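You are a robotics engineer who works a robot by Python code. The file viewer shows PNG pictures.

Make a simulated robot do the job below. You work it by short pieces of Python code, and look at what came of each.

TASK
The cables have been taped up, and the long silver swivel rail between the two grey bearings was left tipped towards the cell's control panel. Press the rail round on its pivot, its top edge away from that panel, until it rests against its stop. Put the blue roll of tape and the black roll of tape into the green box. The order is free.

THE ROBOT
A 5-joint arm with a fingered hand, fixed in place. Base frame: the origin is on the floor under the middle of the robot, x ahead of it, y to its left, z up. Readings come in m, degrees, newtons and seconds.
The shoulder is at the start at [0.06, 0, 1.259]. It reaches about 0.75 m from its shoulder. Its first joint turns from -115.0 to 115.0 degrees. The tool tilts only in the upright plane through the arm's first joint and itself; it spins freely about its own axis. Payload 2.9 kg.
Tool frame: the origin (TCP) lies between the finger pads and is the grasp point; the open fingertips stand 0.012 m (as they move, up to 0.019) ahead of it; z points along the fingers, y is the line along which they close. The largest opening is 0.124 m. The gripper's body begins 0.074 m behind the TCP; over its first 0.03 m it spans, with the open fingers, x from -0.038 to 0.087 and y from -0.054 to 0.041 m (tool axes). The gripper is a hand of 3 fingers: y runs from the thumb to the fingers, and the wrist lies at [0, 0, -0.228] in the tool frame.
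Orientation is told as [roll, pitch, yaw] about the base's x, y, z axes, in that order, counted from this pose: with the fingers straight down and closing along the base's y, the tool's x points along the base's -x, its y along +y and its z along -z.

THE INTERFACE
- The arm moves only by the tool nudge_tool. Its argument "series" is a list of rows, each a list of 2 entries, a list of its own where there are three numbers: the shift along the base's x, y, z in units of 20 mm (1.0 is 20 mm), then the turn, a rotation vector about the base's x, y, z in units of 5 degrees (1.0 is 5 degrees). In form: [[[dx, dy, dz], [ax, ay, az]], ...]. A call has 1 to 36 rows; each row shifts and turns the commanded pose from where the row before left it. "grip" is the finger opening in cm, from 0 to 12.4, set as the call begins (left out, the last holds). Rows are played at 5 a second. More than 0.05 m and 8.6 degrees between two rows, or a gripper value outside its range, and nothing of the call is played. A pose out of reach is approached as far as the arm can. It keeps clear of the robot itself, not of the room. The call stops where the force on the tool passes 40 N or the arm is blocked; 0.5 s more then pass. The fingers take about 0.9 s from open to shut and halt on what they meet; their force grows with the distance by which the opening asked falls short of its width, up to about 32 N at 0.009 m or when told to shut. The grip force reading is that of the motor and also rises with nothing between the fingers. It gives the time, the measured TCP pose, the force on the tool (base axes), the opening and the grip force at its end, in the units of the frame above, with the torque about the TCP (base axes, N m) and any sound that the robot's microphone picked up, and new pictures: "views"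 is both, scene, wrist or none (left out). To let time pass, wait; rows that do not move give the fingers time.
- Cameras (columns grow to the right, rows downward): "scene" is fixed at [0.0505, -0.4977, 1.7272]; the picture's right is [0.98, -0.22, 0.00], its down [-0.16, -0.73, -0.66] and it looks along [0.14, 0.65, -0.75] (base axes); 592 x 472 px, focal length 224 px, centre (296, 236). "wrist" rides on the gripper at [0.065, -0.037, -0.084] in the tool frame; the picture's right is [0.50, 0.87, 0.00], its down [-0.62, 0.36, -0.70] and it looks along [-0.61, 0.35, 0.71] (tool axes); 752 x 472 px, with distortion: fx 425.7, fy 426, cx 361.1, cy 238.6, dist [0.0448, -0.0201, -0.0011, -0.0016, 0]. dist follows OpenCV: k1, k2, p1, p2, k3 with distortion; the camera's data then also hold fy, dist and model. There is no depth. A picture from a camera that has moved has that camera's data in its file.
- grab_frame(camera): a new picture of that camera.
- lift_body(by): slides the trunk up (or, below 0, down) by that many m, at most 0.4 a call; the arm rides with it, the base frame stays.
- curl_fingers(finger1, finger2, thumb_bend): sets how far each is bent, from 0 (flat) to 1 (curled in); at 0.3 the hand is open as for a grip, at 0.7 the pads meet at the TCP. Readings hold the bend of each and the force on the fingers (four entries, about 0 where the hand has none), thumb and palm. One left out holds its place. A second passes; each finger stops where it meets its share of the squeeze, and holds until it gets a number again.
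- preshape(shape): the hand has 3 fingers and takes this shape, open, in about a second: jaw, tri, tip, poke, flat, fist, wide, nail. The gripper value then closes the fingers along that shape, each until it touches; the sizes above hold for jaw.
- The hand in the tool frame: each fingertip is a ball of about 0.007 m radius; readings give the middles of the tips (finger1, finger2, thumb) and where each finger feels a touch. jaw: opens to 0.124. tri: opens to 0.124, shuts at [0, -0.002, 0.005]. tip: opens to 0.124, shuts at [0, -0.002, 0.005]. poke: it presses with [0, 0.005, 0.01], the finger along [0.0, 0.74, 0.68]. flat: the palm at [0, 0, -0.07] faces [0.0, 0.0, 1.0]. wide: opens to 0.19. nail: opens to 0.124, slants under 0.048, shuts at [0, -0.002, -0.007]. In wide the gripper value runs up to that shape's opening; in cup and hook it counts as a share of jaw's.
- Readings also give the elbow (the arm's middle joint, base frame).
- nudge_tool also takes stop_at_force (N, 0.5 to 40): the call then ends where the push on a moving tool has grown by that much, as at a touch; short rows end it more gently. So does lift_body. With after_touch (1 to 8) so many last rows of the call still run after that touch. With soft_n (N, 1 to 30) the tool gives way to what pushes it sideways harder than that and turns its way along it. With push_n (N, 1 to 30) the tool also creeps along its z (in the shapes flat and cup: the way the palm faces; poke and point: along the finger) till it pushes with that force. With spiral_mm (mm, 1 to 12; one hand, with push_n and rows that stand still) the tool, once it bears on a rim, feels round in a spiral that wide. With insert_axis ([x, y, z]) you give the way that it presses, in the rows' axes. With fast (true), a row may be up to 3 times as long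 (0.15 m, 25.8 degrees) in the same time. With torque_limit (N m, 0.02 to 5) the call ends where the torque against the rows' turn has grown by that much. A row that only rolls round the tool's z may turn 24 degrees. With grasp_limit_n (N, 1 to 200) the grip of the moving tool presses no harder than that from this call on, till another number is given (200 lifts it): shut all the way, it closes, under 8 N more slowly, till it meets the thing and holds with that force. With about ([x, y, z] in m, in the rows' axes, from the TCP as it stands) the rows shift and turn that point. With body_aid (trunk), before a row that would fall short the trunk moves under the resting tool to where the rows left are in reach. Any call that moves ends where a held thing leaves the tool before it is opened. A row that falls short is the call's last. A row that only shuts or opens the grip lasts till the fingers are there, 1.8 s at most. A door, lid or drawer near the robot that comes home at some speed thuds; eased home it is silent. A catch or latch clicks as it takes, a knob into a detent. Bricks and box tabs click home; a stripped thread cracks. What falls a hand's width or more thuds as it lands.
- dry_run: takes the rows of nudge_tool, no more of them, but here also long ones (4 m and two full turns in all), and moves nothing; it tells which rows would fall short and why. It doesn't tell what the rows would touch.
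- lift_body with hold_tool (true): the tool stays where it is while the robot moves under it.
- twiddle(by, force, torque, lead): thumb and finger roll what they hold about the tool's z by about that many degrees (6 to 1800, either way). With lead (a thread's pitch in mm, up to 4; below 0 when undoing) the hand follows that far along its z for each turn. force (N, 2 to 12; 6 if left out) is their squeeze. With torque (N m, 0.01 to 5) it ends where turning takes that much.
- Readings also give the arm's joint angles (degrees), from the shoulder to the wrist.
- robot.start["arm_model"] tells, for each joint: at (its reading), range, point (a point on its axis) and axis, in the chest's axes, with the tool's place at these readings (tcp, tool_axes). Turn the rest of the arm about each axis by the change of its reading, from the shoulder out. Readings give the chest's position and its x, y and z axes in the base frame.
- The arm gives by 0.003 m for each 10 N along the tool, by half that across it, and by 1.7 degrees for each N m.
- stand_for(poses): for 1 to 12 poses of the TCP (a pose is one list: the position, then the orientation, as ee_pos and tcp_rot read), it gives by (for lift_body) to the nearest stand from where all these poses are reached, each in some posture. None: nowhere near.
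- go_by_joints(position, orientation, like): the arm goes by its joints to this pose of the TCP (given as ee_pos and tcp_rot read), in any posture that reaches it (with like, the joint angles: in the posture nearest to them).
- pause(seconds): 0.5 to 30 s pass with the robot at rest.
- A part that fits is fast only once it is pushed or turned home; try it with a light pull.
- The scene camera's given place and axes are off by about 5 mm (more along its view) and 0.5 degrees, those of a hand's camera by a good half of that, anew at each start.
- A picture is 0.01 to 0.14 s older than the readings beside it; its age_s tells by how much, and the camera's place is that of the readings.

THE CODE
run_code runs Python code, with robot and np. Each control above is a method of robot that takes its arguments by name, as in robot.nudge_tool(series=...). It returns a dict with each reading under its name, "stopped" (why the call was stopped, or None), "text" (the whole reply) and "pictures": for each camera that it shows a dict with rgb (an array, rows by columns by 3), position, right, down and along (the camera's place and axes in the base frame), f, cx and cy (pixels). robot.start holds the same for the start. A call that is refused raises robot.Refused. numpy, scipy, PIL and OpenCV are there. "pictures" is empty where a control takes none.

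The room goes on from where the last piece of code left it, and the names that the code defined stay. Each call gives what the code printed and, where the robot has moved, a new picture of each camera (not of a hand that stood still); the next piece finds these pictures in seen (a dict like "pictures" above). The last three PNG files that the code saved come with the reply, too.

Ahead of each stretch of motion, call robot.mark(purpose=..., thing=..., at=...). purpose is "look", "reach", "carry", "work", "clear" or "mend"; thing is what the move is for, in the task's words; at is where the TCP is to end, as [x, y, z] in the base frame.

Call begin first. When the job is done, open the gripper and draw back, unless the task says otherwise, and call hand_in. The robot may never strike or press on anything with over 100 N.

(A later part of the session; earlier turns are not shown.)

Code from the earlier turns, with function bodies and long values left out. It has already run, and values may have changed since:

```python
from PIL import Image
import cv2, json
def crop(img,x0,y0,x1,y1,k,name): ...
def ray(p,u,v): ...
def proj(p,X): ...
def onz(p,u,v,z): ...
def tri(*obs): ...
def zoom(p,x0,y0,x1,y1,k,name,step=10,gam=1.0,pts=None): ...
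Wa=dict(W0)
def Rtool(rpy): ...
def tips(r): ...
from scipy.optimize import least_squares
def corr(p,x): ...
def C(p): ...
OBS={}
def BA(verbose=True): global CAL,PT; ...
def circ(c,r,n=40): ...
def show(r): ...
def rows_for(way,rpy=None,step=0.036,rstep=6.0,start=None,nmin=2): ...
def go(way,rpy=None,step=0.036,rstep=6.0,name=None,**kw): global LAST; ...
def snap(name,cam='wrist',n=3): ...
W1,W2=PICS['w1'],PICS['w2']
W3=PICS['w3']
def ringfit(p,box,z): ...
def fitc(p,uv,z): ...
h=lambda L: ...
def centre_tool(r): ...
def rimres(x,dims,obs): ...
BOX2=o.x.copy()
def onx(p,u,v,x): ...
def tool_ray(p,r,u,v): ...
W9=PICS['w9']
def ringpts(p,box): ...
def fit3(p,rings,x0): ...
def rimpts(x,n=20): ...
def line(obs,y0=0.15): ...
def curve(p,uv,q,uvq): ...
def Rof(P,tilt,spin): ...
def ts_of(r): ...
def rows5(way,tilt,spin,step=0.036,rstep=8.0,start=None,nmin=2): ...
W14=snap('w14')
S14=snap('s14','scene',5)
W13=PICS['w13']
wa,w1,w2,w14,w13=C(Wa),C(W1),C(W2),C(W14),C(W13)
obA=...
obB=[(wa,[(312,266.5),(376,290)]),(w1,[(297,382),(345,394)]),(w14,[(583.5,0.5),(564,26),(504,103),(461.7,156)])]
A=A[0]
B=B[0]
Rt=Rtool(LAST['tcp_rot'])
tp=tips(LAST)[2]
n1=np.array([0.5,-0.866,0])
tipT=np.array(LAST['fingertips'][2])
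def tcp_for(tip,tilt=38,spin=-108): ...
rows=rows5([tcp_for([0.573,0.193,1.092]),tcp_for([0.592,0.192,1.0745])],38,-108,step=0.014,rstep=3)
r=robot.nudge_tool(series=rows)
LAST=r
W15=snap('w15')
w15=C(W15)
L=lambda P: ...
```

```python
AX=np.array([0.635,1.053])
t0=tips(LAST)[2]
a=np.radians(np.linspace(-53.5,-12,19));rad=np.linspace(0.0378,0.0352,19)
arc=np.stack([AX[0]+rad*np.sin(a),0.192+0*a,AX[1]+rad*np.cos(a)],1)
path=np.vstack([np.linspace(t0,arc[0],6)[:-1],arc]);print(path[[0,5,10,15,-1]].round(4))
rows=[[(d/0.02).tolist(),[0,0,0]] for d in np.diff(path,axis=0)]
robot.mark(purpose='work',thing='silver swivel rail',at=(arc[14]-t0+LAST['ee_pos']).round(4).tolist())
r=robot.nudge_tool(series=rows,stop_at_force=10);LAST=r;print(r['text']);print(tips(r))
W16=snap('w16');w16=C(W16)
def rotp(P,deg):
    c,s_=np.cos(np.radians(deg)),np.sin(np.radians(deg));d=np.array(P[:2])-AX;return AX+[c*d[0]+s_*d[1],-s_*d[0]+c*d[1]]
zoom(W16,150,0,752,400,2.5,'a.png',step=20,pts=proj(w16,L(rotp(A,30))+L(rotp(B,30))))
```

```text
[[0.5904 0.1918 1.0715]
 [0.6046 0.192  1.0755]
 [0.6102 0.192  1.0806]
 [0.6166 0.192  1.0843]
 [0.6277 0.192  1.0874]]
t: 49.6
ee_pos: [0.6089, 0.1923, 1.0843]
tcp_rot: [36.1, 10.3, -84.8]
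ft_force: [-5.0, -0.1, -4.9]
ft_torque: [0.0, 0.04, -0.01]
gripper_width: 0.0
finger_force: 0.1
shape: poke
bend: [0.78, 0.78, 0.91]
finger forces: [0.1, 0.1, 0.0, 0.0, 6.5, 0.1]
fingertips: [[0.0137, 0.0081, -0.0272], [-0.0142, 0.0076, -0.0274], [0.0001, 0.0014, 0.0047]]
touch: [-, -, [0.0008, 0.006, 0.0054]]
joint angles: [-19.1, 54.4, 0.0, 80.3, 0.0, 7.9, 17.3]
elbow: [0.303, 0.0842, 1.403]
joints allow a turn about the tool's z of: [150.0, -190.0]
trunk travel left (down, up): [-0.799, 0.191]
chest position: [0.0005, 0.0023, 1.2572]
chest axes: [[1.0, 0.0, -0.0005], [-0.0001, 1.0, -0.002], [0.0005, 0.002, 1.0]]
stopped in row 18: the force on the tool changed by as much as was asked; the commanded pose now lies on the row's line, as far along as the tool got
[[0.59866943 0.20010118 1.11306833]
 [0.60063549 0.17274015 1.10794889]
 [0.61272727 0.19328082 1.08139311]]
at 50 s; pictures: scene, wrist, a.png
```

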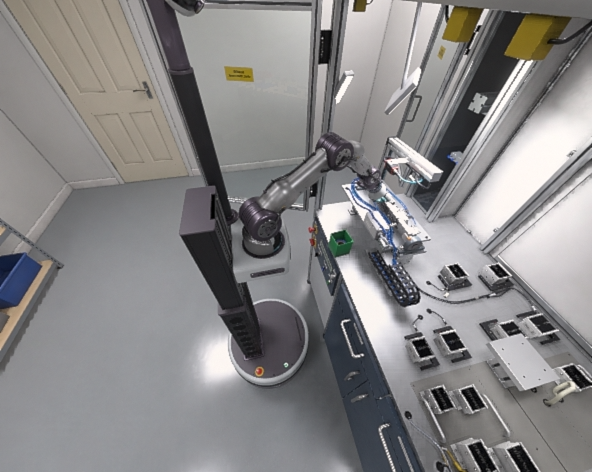

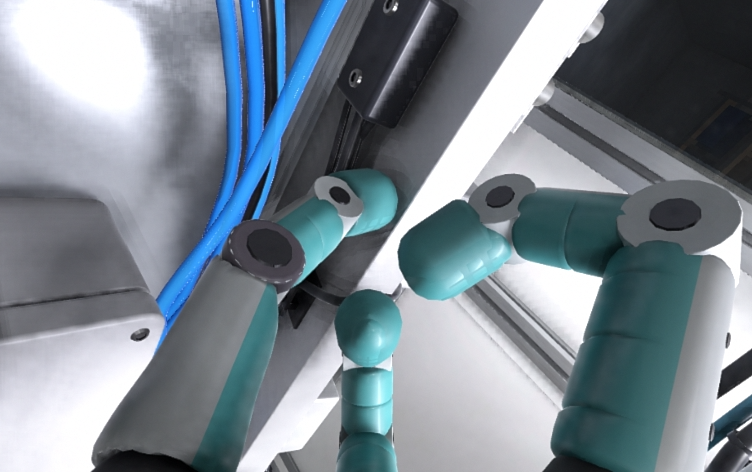

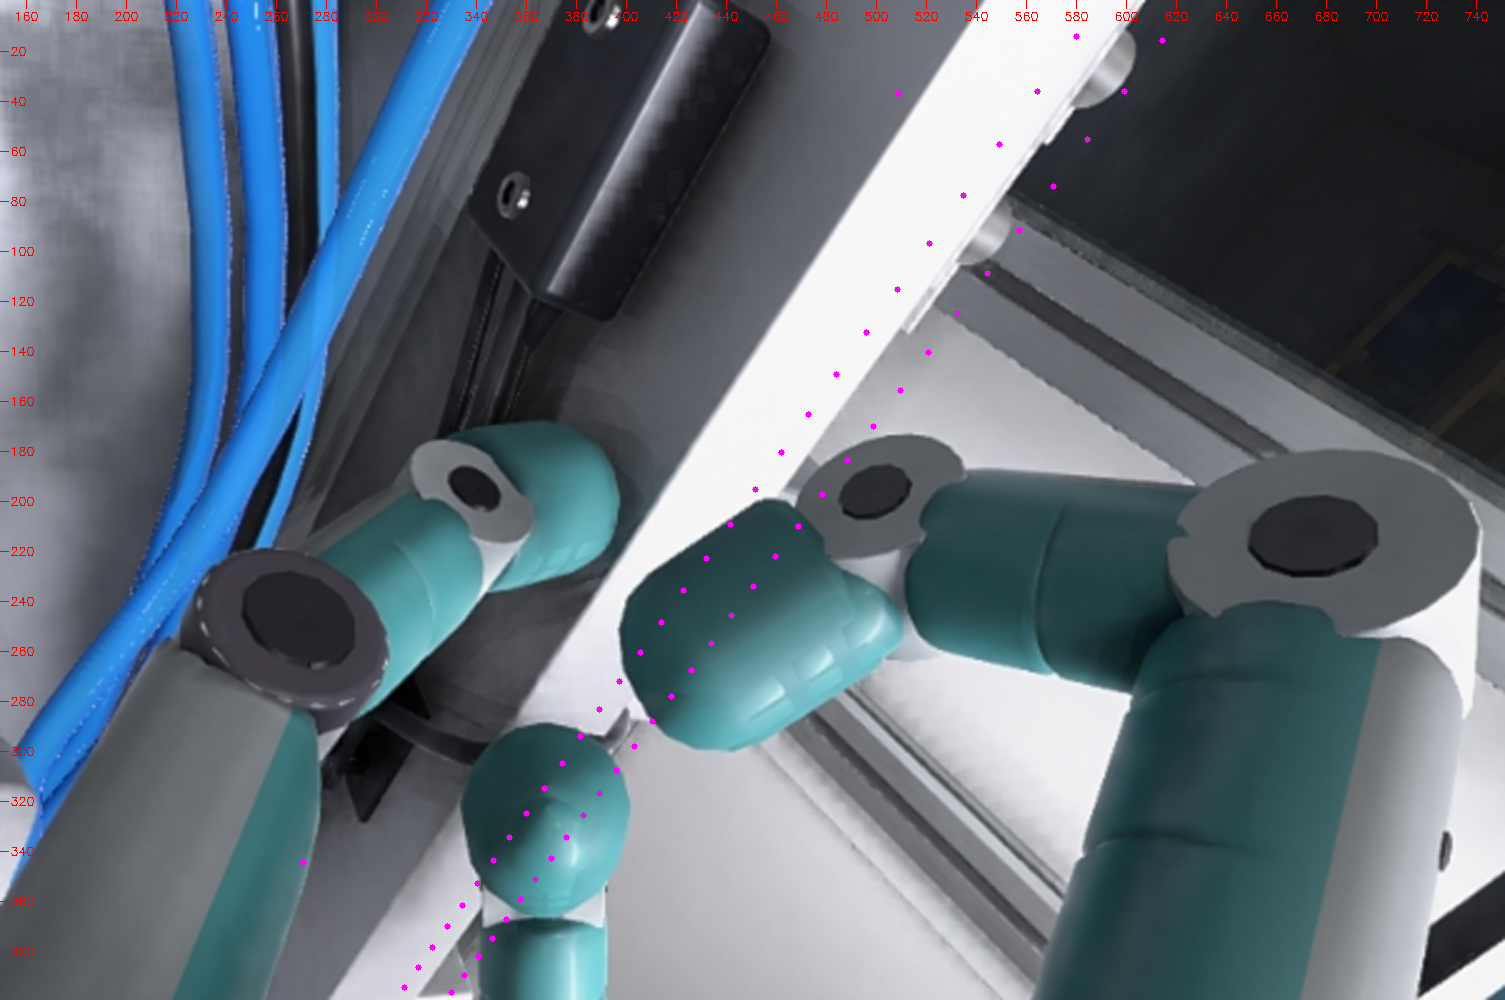

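```python
def edge_pts(p,rows_,lo,hi,thr=190):
    g=p['rgb'].astype(float).mean(2);out=[]
    for v in rows_:
        x=g[v,lo:hi];i=np.argmax(x>thr)
        if i>0: out.append((lo+i-1+(thr-x[i-1])/(x[i]-x[i-1]),v))
    return out
def ang(p,uv,P):
    def f(d):
        Q=rotp(P,d[0]);res=[]
        for u,v in uv:
            o,r_=ray(p,u,v);n=np.cross(r_,[0,1,0]);n/=np.linalg.norm(n);res.append((np.array([Q[0],0,Q[1]])-o)@n*1000)
        return res
    o=least_squares(f,[10.]);return round(o.x[0],1),np.round(o.fun,1)
e15=edge_pts(W15,range(10,160,30),470,640);e16=edge_pts(W16,range(10,160,30),420,600)
print(ang(w15,e15,A),ang(w16,e16,A))
S16=snap('s16','scene',5)
zoom(S14,385,205,435,265,12,'a.png',step=5,gam=2.0);zoom(S16,385,205,435,265,12,'b.png',step=5,gam=2.0)
Image.fromarray(np.hstack([np.array(Image.open('a.png')),np.array(Image.open('b.png'))])).save('c.png')
```

```text
(np.float64(2.7), array([-0., -0., -0.,  0.,  0.])) (np.float64(6.4), array([16.2, -4.3, -4.3, -4.3, -4.4]))
at 50 s; pictures: a.png, b.png, c.png
```

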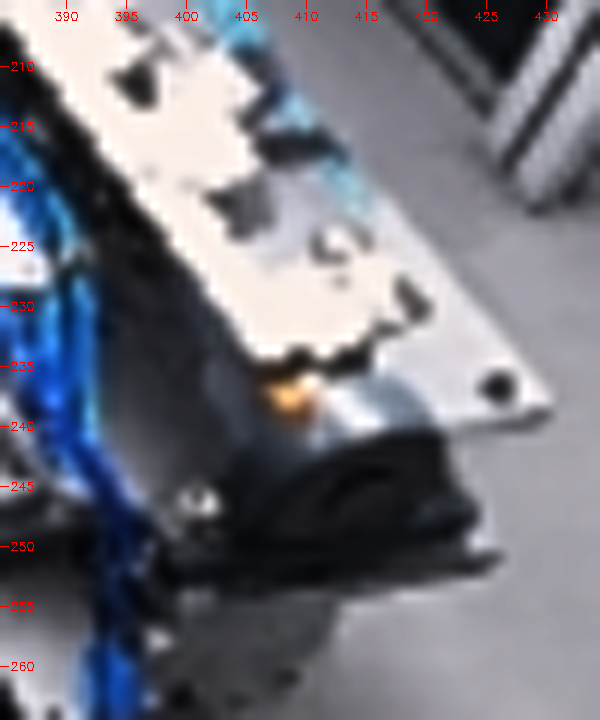

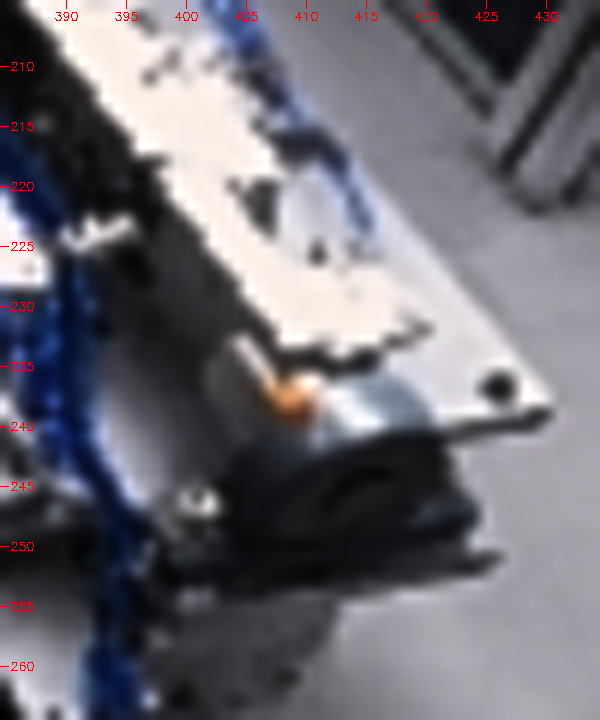

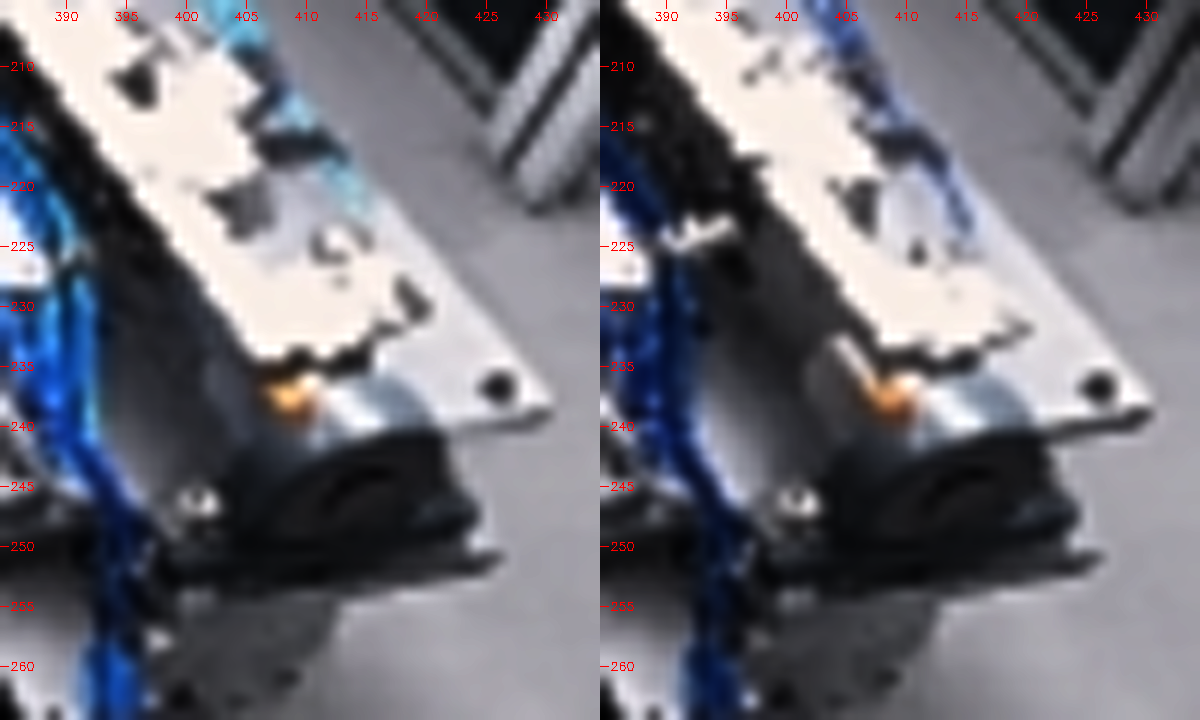

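```python
print(ang(w16,e16[1:],A))
t0=tips(LAST)[2]
a0=np.arctan2(t0[0]-AX[0],t0[2]-AX[1]);r0=np.hypot(t0[0]-AX[0],t0[2]-AX[1])
a=np.linspace(a0,np.radians(-3),16);rad=np.linspace(r0,0.0335,16)
arc=np.stack([AX[0]+rad*np.sin(a),t0[1]+0*a,AX[1]+rad*np.cos(a)],1);print(arc[[0,5,10,-1]].round(4))
rows=[[(d/0.02).tolist(),[0,0,0]] for d in np.diff(arc,axis=0)]
r=robot.nudge_tool(series=rows,stop_at_force=11);LAST=r;print(r['text']);print(tips(r))
W17=snap('w17');w17=C(W17)
e17=edge_pts(W17,range(40,190,30),400,620);print(e17,ang(w17,e17,A))
zoom(W17,150,0,752,400,2.5,'a.png',step=20,pts=proj(w17,L(rotp(A,32.7))+L(rotp(B,32.7))))
```

```text
(np.float64(13.6), array([ 0.,  0., -0., -0.]))
[[0.6127 0.1933 1.0814]
 [0.6193 0.1933 1.0845]
 [0.6263 0.1933 1.0862]
 [0.6332 0.1933 1.0865]]
t: 53.0
ee_pos: [0.6184, 0.1923, 1.0914]
tcp_rot: [35.9, 10.1, -84.9]
ft_force: [-10.3, 0.9, -1.2]
ft_torque: [-0.01, 0.12, 0.0]
gripper_width: 0.0
finger_force: 0.1
shape: poke
bend: [0.78, 0.78, 0.89]
finger forces: [0.0, 0.1, 0.0, 0.0, 9.7, 0.0]
fingertips: [[0.0137, 0.0081, -0.0272], [-0.0142, 0.0076, -0.0274], [-0.0006, -0.0004, 0.0049]]
touch: [-, -, [-0.0032, 0.0025, 0.0117]]
joint angles: [-18.8, 55.6, 0.0, 75.5, 0.0, 11.7, 17.1]
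elbow: [0.3066, 0.0841, 1.3971]
joints allow a turn about the tool's z of: [150.0, -190.0]
trunk travel left (down, up): [-0.799, 0.191]
chest position: [-0.0014, 0.0033, 1.2582]
chest axes: [[1.0, 0.0, 0.001], [0.0, 1.0, -0.0018], [-0.001, 0.0018, 1.0]]
stopped in row 14: the force on the tool changed by as much as was asked; the commanded pose now lies on the row's line, as far along as the tool got
[[0.60826772 0.20022155 1.12017023]
 [0.61018716 0.17283914 1.11514835]
 [0.62092609 0.19267253 1.08715617]]
[(np.float64(512.3351351351351), 40), (np.float64(492.8362573099415), 70), (np.float64(473.3905325443787), 100), (np.float64(453.93529411764706), 130), (np.float64(434.5), 160)] (np.float64(32.0), array([ 0.,  0.,  0., -0., -0.]))
at 53 s; pictures: scene, wrist, a.png
```

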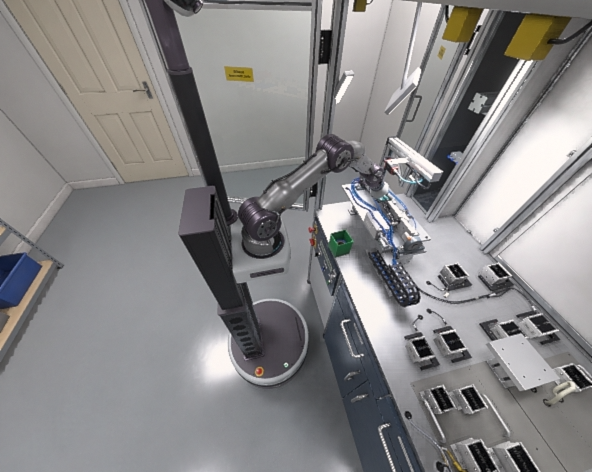

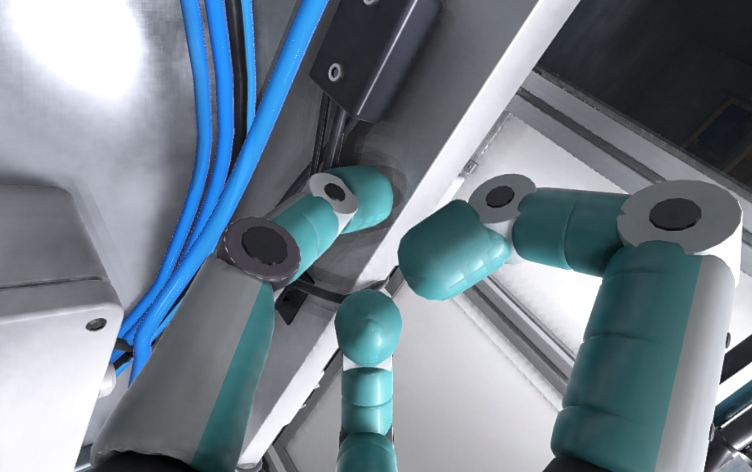

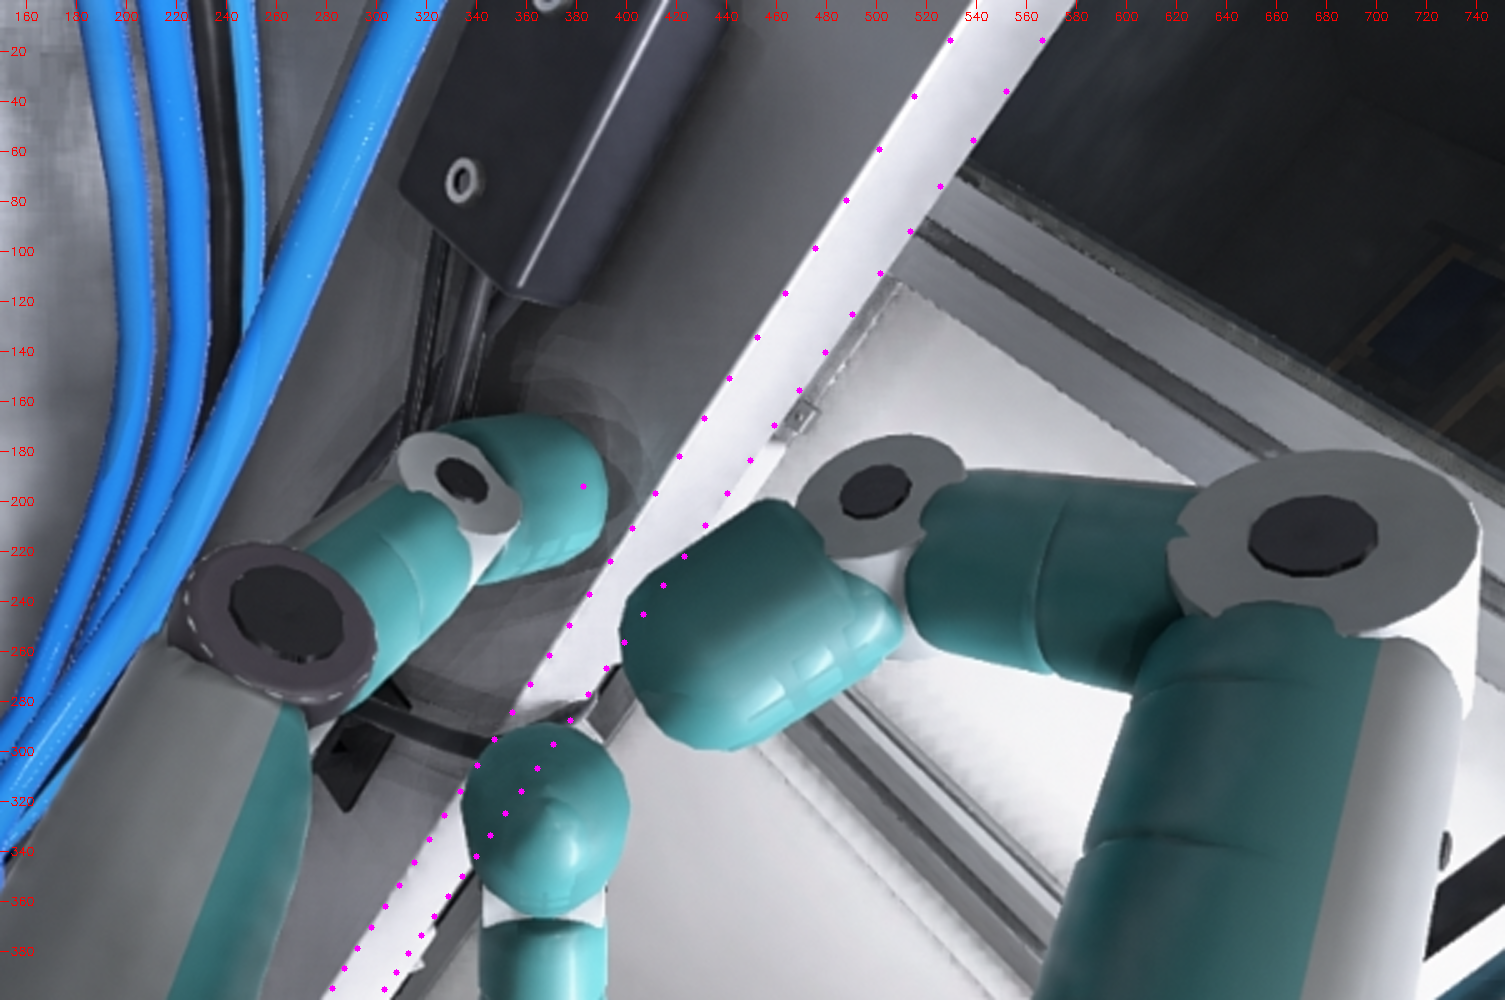

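```python
S17=snap('s17','scene',5)
rows=[[[0.06,0,-0.005],[0,0,0]]]*7
r=robot.nudge_tool(series=rows,stop_at_force=10);LAST=r;print(r['text']);print(tips(r))
W18=snap('w18');w18=C(W18)
e18=edge_pts(W18,range(40,190,30),400,620);print(ang(w18,e18,A))
zoom(W18,0,0,752,400,2,'a.png',step=20,pts=proj(w18,L(rotp(A,32))+L(rotp(B,32))))
```

```text
t: 54.8
ee_pos: [0.6174, 0.1923, 1.0902]
tcp_rot: [35.4, 10.1, -85.0]
ft_force: [-10.4, -0.2, -1.1]
ft_torque: [-0.01, 0.11, -0.03]
gripper_width: 0.0
finger_force: 0.0
shape: poke
bend: [0.78, 0.78, 0.92]
finger forces: [0.0, 0.1, 0.0, 0.1, 10.9, 0.1]
fingertips: [[0.0137, 0.0081, -0.0272], [-0.0142, 0.0076, -0.0274], [0.0004, 0.0008, 0.0046]]
touch: [-, -, [-0.0019, 0.0032, 0.0115]]
joint angles: [-18.8, 55.8, 0.0, 74.9, 0.0, 12.7, 17.1]
elbow: [0.3073, 0.0847, 1.3956]
joints allow a turn about the tool's z of: [150.0, -190.0]
trunk travel left (down, up): [-0.799, 0.191]
chest position: [-0.0016, 0.0034, 1.2582]
chest axes: [[1.0, -0.0001, 0.0012], [0.0001, 1.0, -0.0019], [-0.0012, 0.0019, 1.0]]
stopped in row 6: the force on the tool changed by as much as was asked; the commanded pose now lies on the row's line, as far along as the tool got
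[[0.60751598 0.20024549 1.11904988]
 [0.60938658 0.17285887 1.11403249]
 [0.62061963 0.19355547 1.08703491]]
(np.float64(30.6), array([ 0. ,  0. ,  0. , -0. , -0.1]))
at 55 s; pictures: scene, wrist, a.png
```

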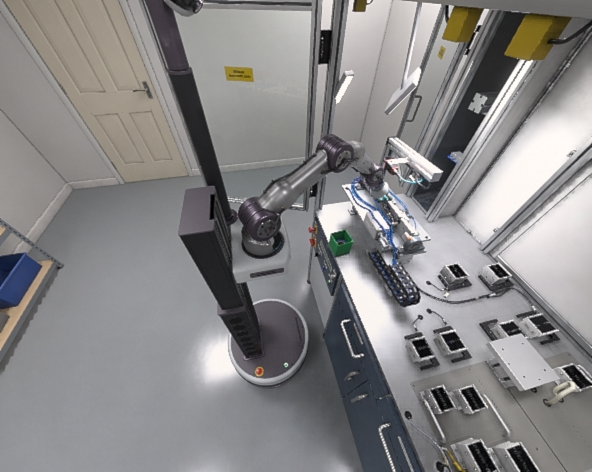

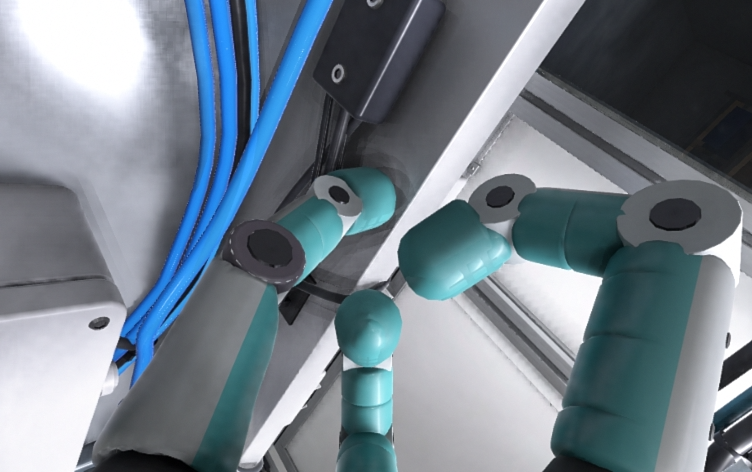

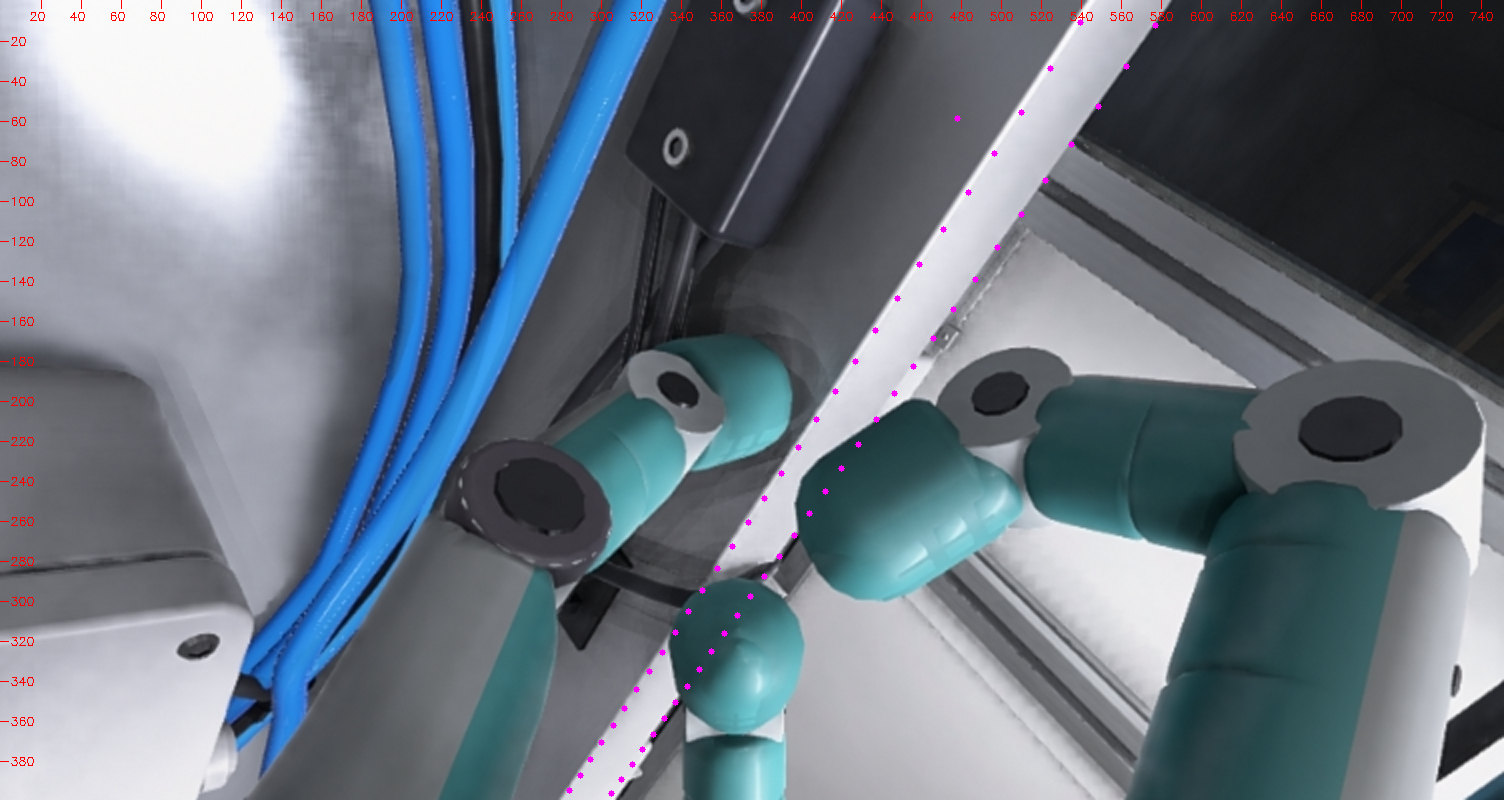

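```python
S18=snap('s18','scene',5)
p=np.array(LAST['ee_pos'])
robot.mark(purpose='clear',thing='silver swivel rail',at=[0.47,0.18,1.21])
rows=rows5([p+[-0.022,0,0.008],[0.54,0.187,1.145],[0.47,0.18,1.21]],28,-108,step=0.028,rstep=3)
r=robot.nudge_tool(series=rows);LAST=r;show(r)
if r['stopped'] is None:
    r=robot.preshape(shape='jaw');LAST=r;show(r)
W19=snap('w19');w19=C(W19);S19=snap('s19','scene',5)
zoom(W19,0,0,752,472,2,'a.png',step=40,pts=proj(w19,L(rotp(A,30))+L(rotp(B,30))))
ims=[cv2.resize(q['rgb'][205:260,385:435],None,fx=8,fy=8,interpolation=cv2.INTER_CUBIC) for q in (S14,S17,S18,S19)]
Image.fromarray((255*(np.hstack(ims)/255.)**2).astype(np.uint8)).save('b.png')
zoom(S19,310,160,440,345,6,'c.png')
```

```text
{'t': 57.2, 'stopped': None, 'ee_pos': [0.4752, 0.1782, 1.2116], 'tcp_rot': [27.6, 8.4, -82.6], 'ft_force': [-0.2, -0.2, 0.9], 'ft_torque': [-0.03, -0.01, -0.03], 'gripper_width': 0.0, 'finger_force': 0.0, 'finger forces': [0.0, 0.0, 0.0, 0.0, 0.0, 0.0], 'bend': [0.78, 0.78, 0.91], 'joint angles': [-23.0, 21.7, 0.0, 104.5, 0.0, 25.0, 17.5]}
{'t': 58.1, 'stopped': None, 'ee_pos': [0.4752, 0.1782, 1.2115], 'tcp_rot': [27.5, 8.4, -82.6], 'ft_force': [-0.4, 0.6, -0.6], 'ft_torque': [-0.01, -0.02, -0.01], 'gripper_width': 0.1179, 'finger_force': 0.0, 'finger forces': [0.0, 0.0, 0.0, 0.1, 0.0, 0.0], 'bend': [0.33, 0.33, 0.32], 'joint angles': [-23.0, 21.7, 0.0, 104.4, 0.0, 25.1, 17.6]}
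at 58 s; pictures: scene, wrist, a.png, b.png, c.png
```

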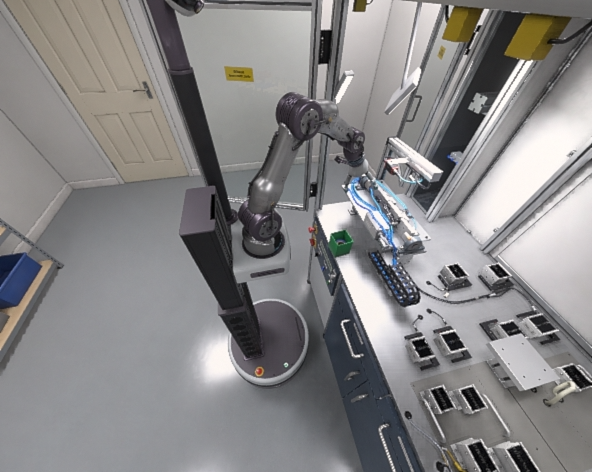

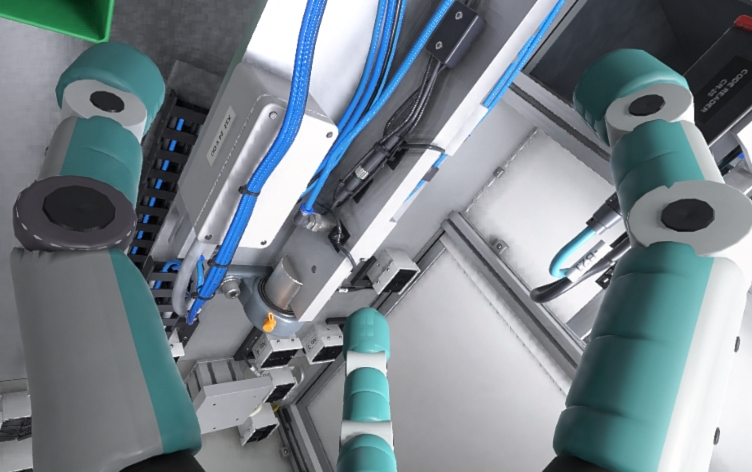

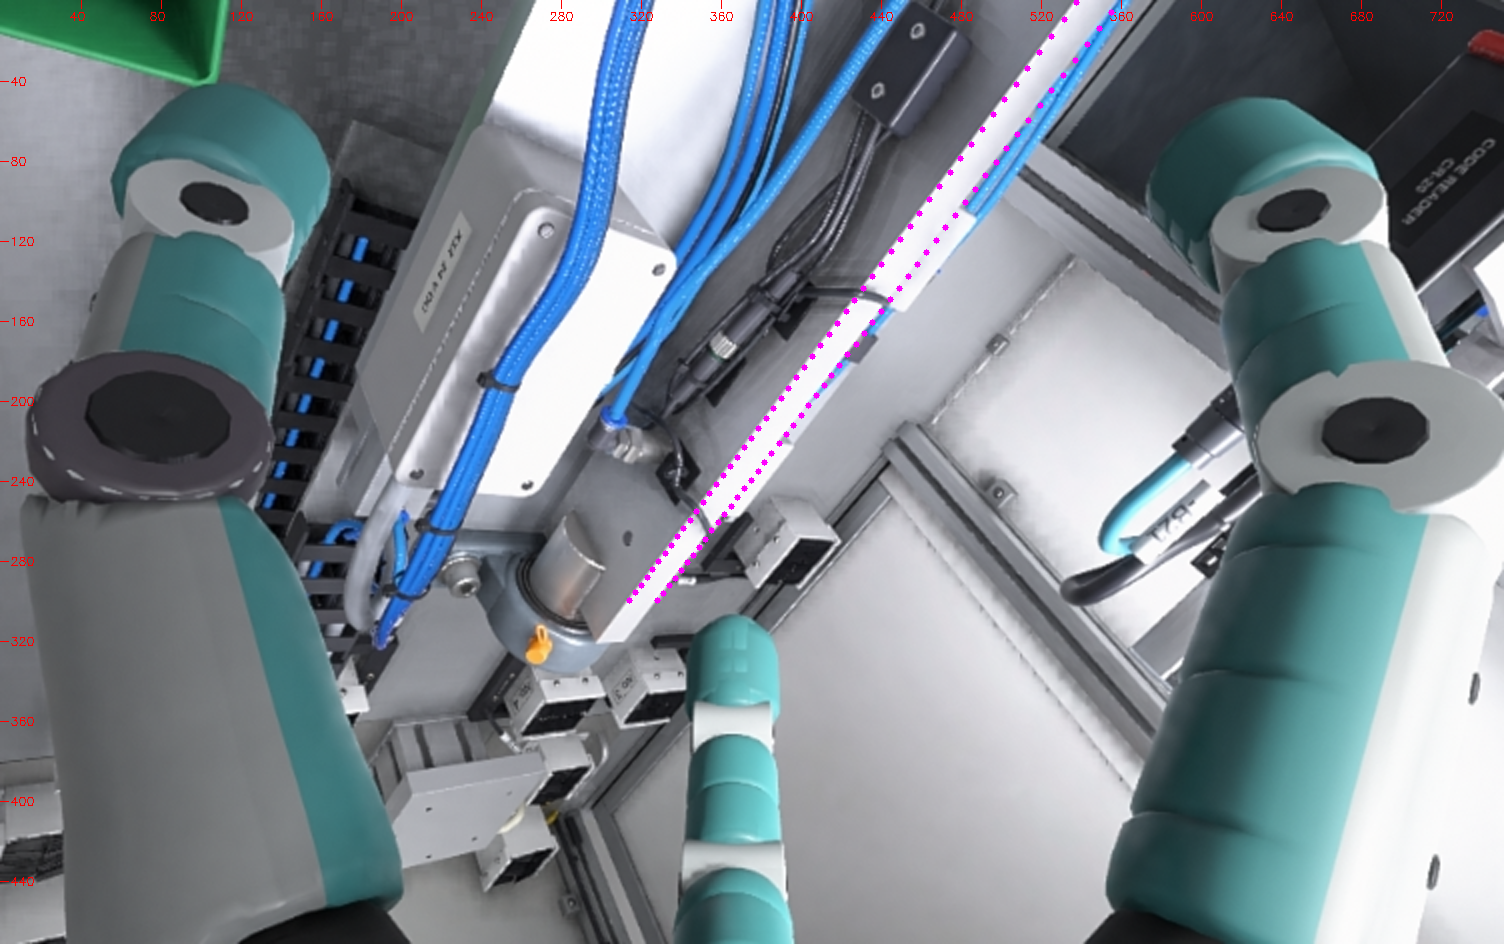

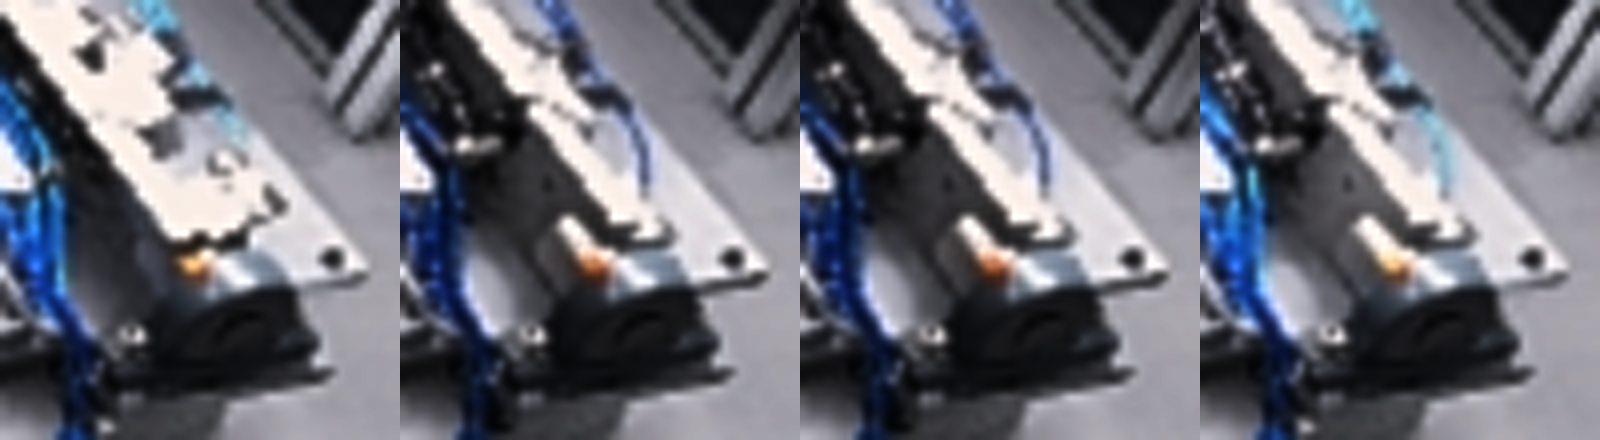

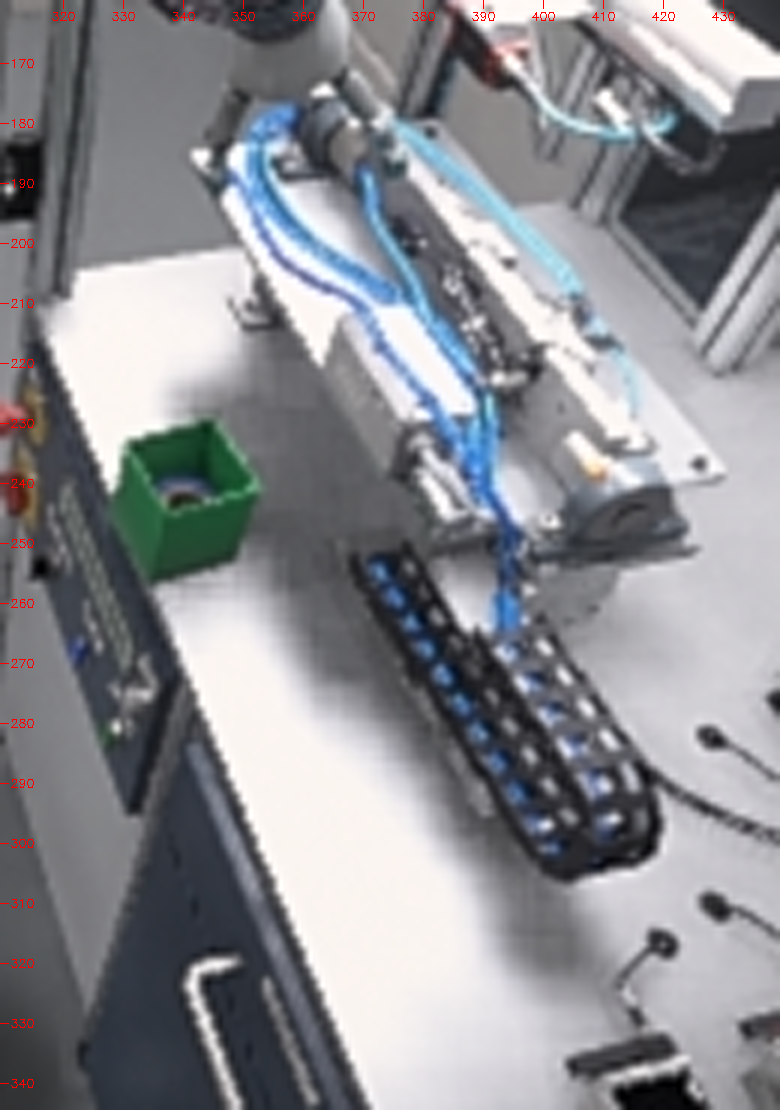

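```python
import time; time.sleep(2)
W20=snap('w20');S20=snap('s20','scene',5);w20=C(W20)
for q in (W19,W20):
    e=[]
    for v in (20,50,80,110,180,220):
        u0=int(np.interp(v,*proj(C(q),L(rotp(A,30)))[::-1,::-1].T));e+=edge_pts(q,[v],u0-8,u0+10,thr=210)
    print(ang(C(q),e,A))
def edge_scene(q):
    g=q['rgb'].astype(float).mean(2);out=[]
    for v in range(224,231):
        x=g[v,400:416];i=np.argmax(x>190);out.append(400+i-1+(190-x[i-1])/(x[i]-x[i-1]))
    return np.round(np.mean(out),2)
print([edge_scene(q) for q in (S16,S17,S18,S19,S20)])
zoom(S20,315,215,365,265,14,'a.png',pts=proj(C(S20),rimpts(BOX2,4)))
```

```text
(np.float64(28.9), array([-0. , -0. , -0. , -0. ,  0. ,  0.1]))
(np.float64(28.9), array([-0. , -0. , -0. , -0. ,  0. ,  0.1]))
[np.float64(403.33), np.float64(407.06), np.float64(407.06), np.float64(406.8), np.float64(406.8)]
at 58 s; pictures: a.png
```

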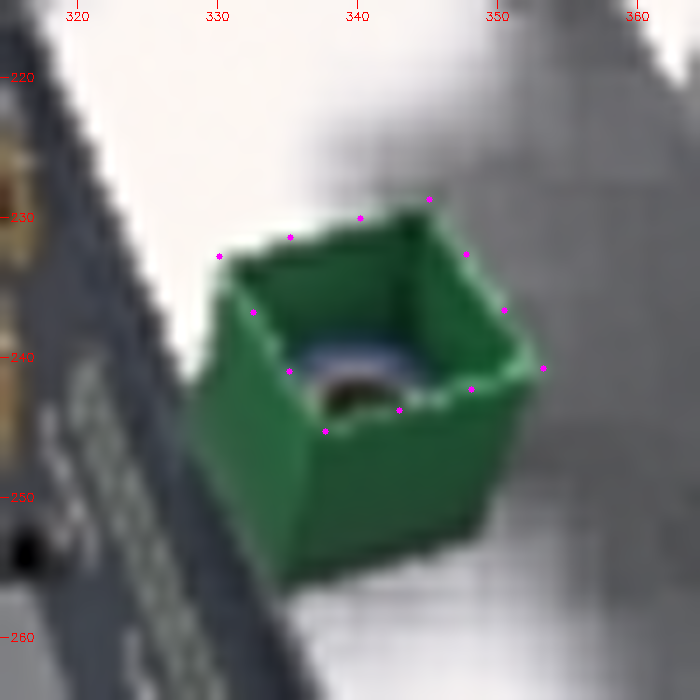

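```python
g=lambda q:q['rgb'].astype(np.float32).mean(2)
np.set_printoptions(linewidth=200)
for v in (225,227,229):
    for q in (S18,S20): print(v,g(q)[v,400:417].round().astype(int))
def ecc(box):
    x0,y0,x1,y1=box
    a=g(S18);b=g(S20)
    def f(x):
        M=np.float32([[1,0,x[0]],[0,1,x[1]]])
        from scipy.ndimage import shift
        s_=shift(a[y0-6:y1+6,x0-6:x1+6].astype(float),[x[1],x[0]],order=3)[6:-6,6:-6]
        t=b[y0:y1,x0:x1];Am=np.stack([np.ones(s_.size),s_.ravel(),s_.ravel()**2],1)
        return Am@np.linalg.lstsq(Am,t.ravel(),rcond=None)[0]-t.ravel()
    return least_squares(f,[0.01,0.01],diff_step=1e-2).x.round(3)
print('rail end',ecc((409,229,419,237)),'wire',ecc((397,214,410,222)),'dot',ecc((401,226,405,231)),'fixed bolt',ecc((422,233,431,241)),'bearing',ecc((410,238,425,252)))
```

```text
225 [113 118 116 122 119 153 230 249 249 249 243 223 219 227 226 168 219]
225 [139 145 150 158 158 177 234 249 248 248 241 222 218 223 221 211 225]
227 [113 117 117  98 122 120 115 163 241 249 247 246 245 250 238 160 213]
227 [138 146 149 130 161 161 156 193 243 249 248 246 245 248 241 209 219]
229 [113 118 119 113 117 119 118 115 151 230 249 248 247 248 241 198 224]
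229 [140 145 152 152 156 158 157 155 174 232 249 248 248 248 241 199 221]
rail end [0.049 0.005] wire [-0.031  0.015] dot [-0.069 -0.039] fixed bolt [-0.004  0.102] bearing [-0.008  0.005]
at 58 s; pictures: none, as the robot has not moved
```

Request:
hand_in()

```text
Handed in.
```

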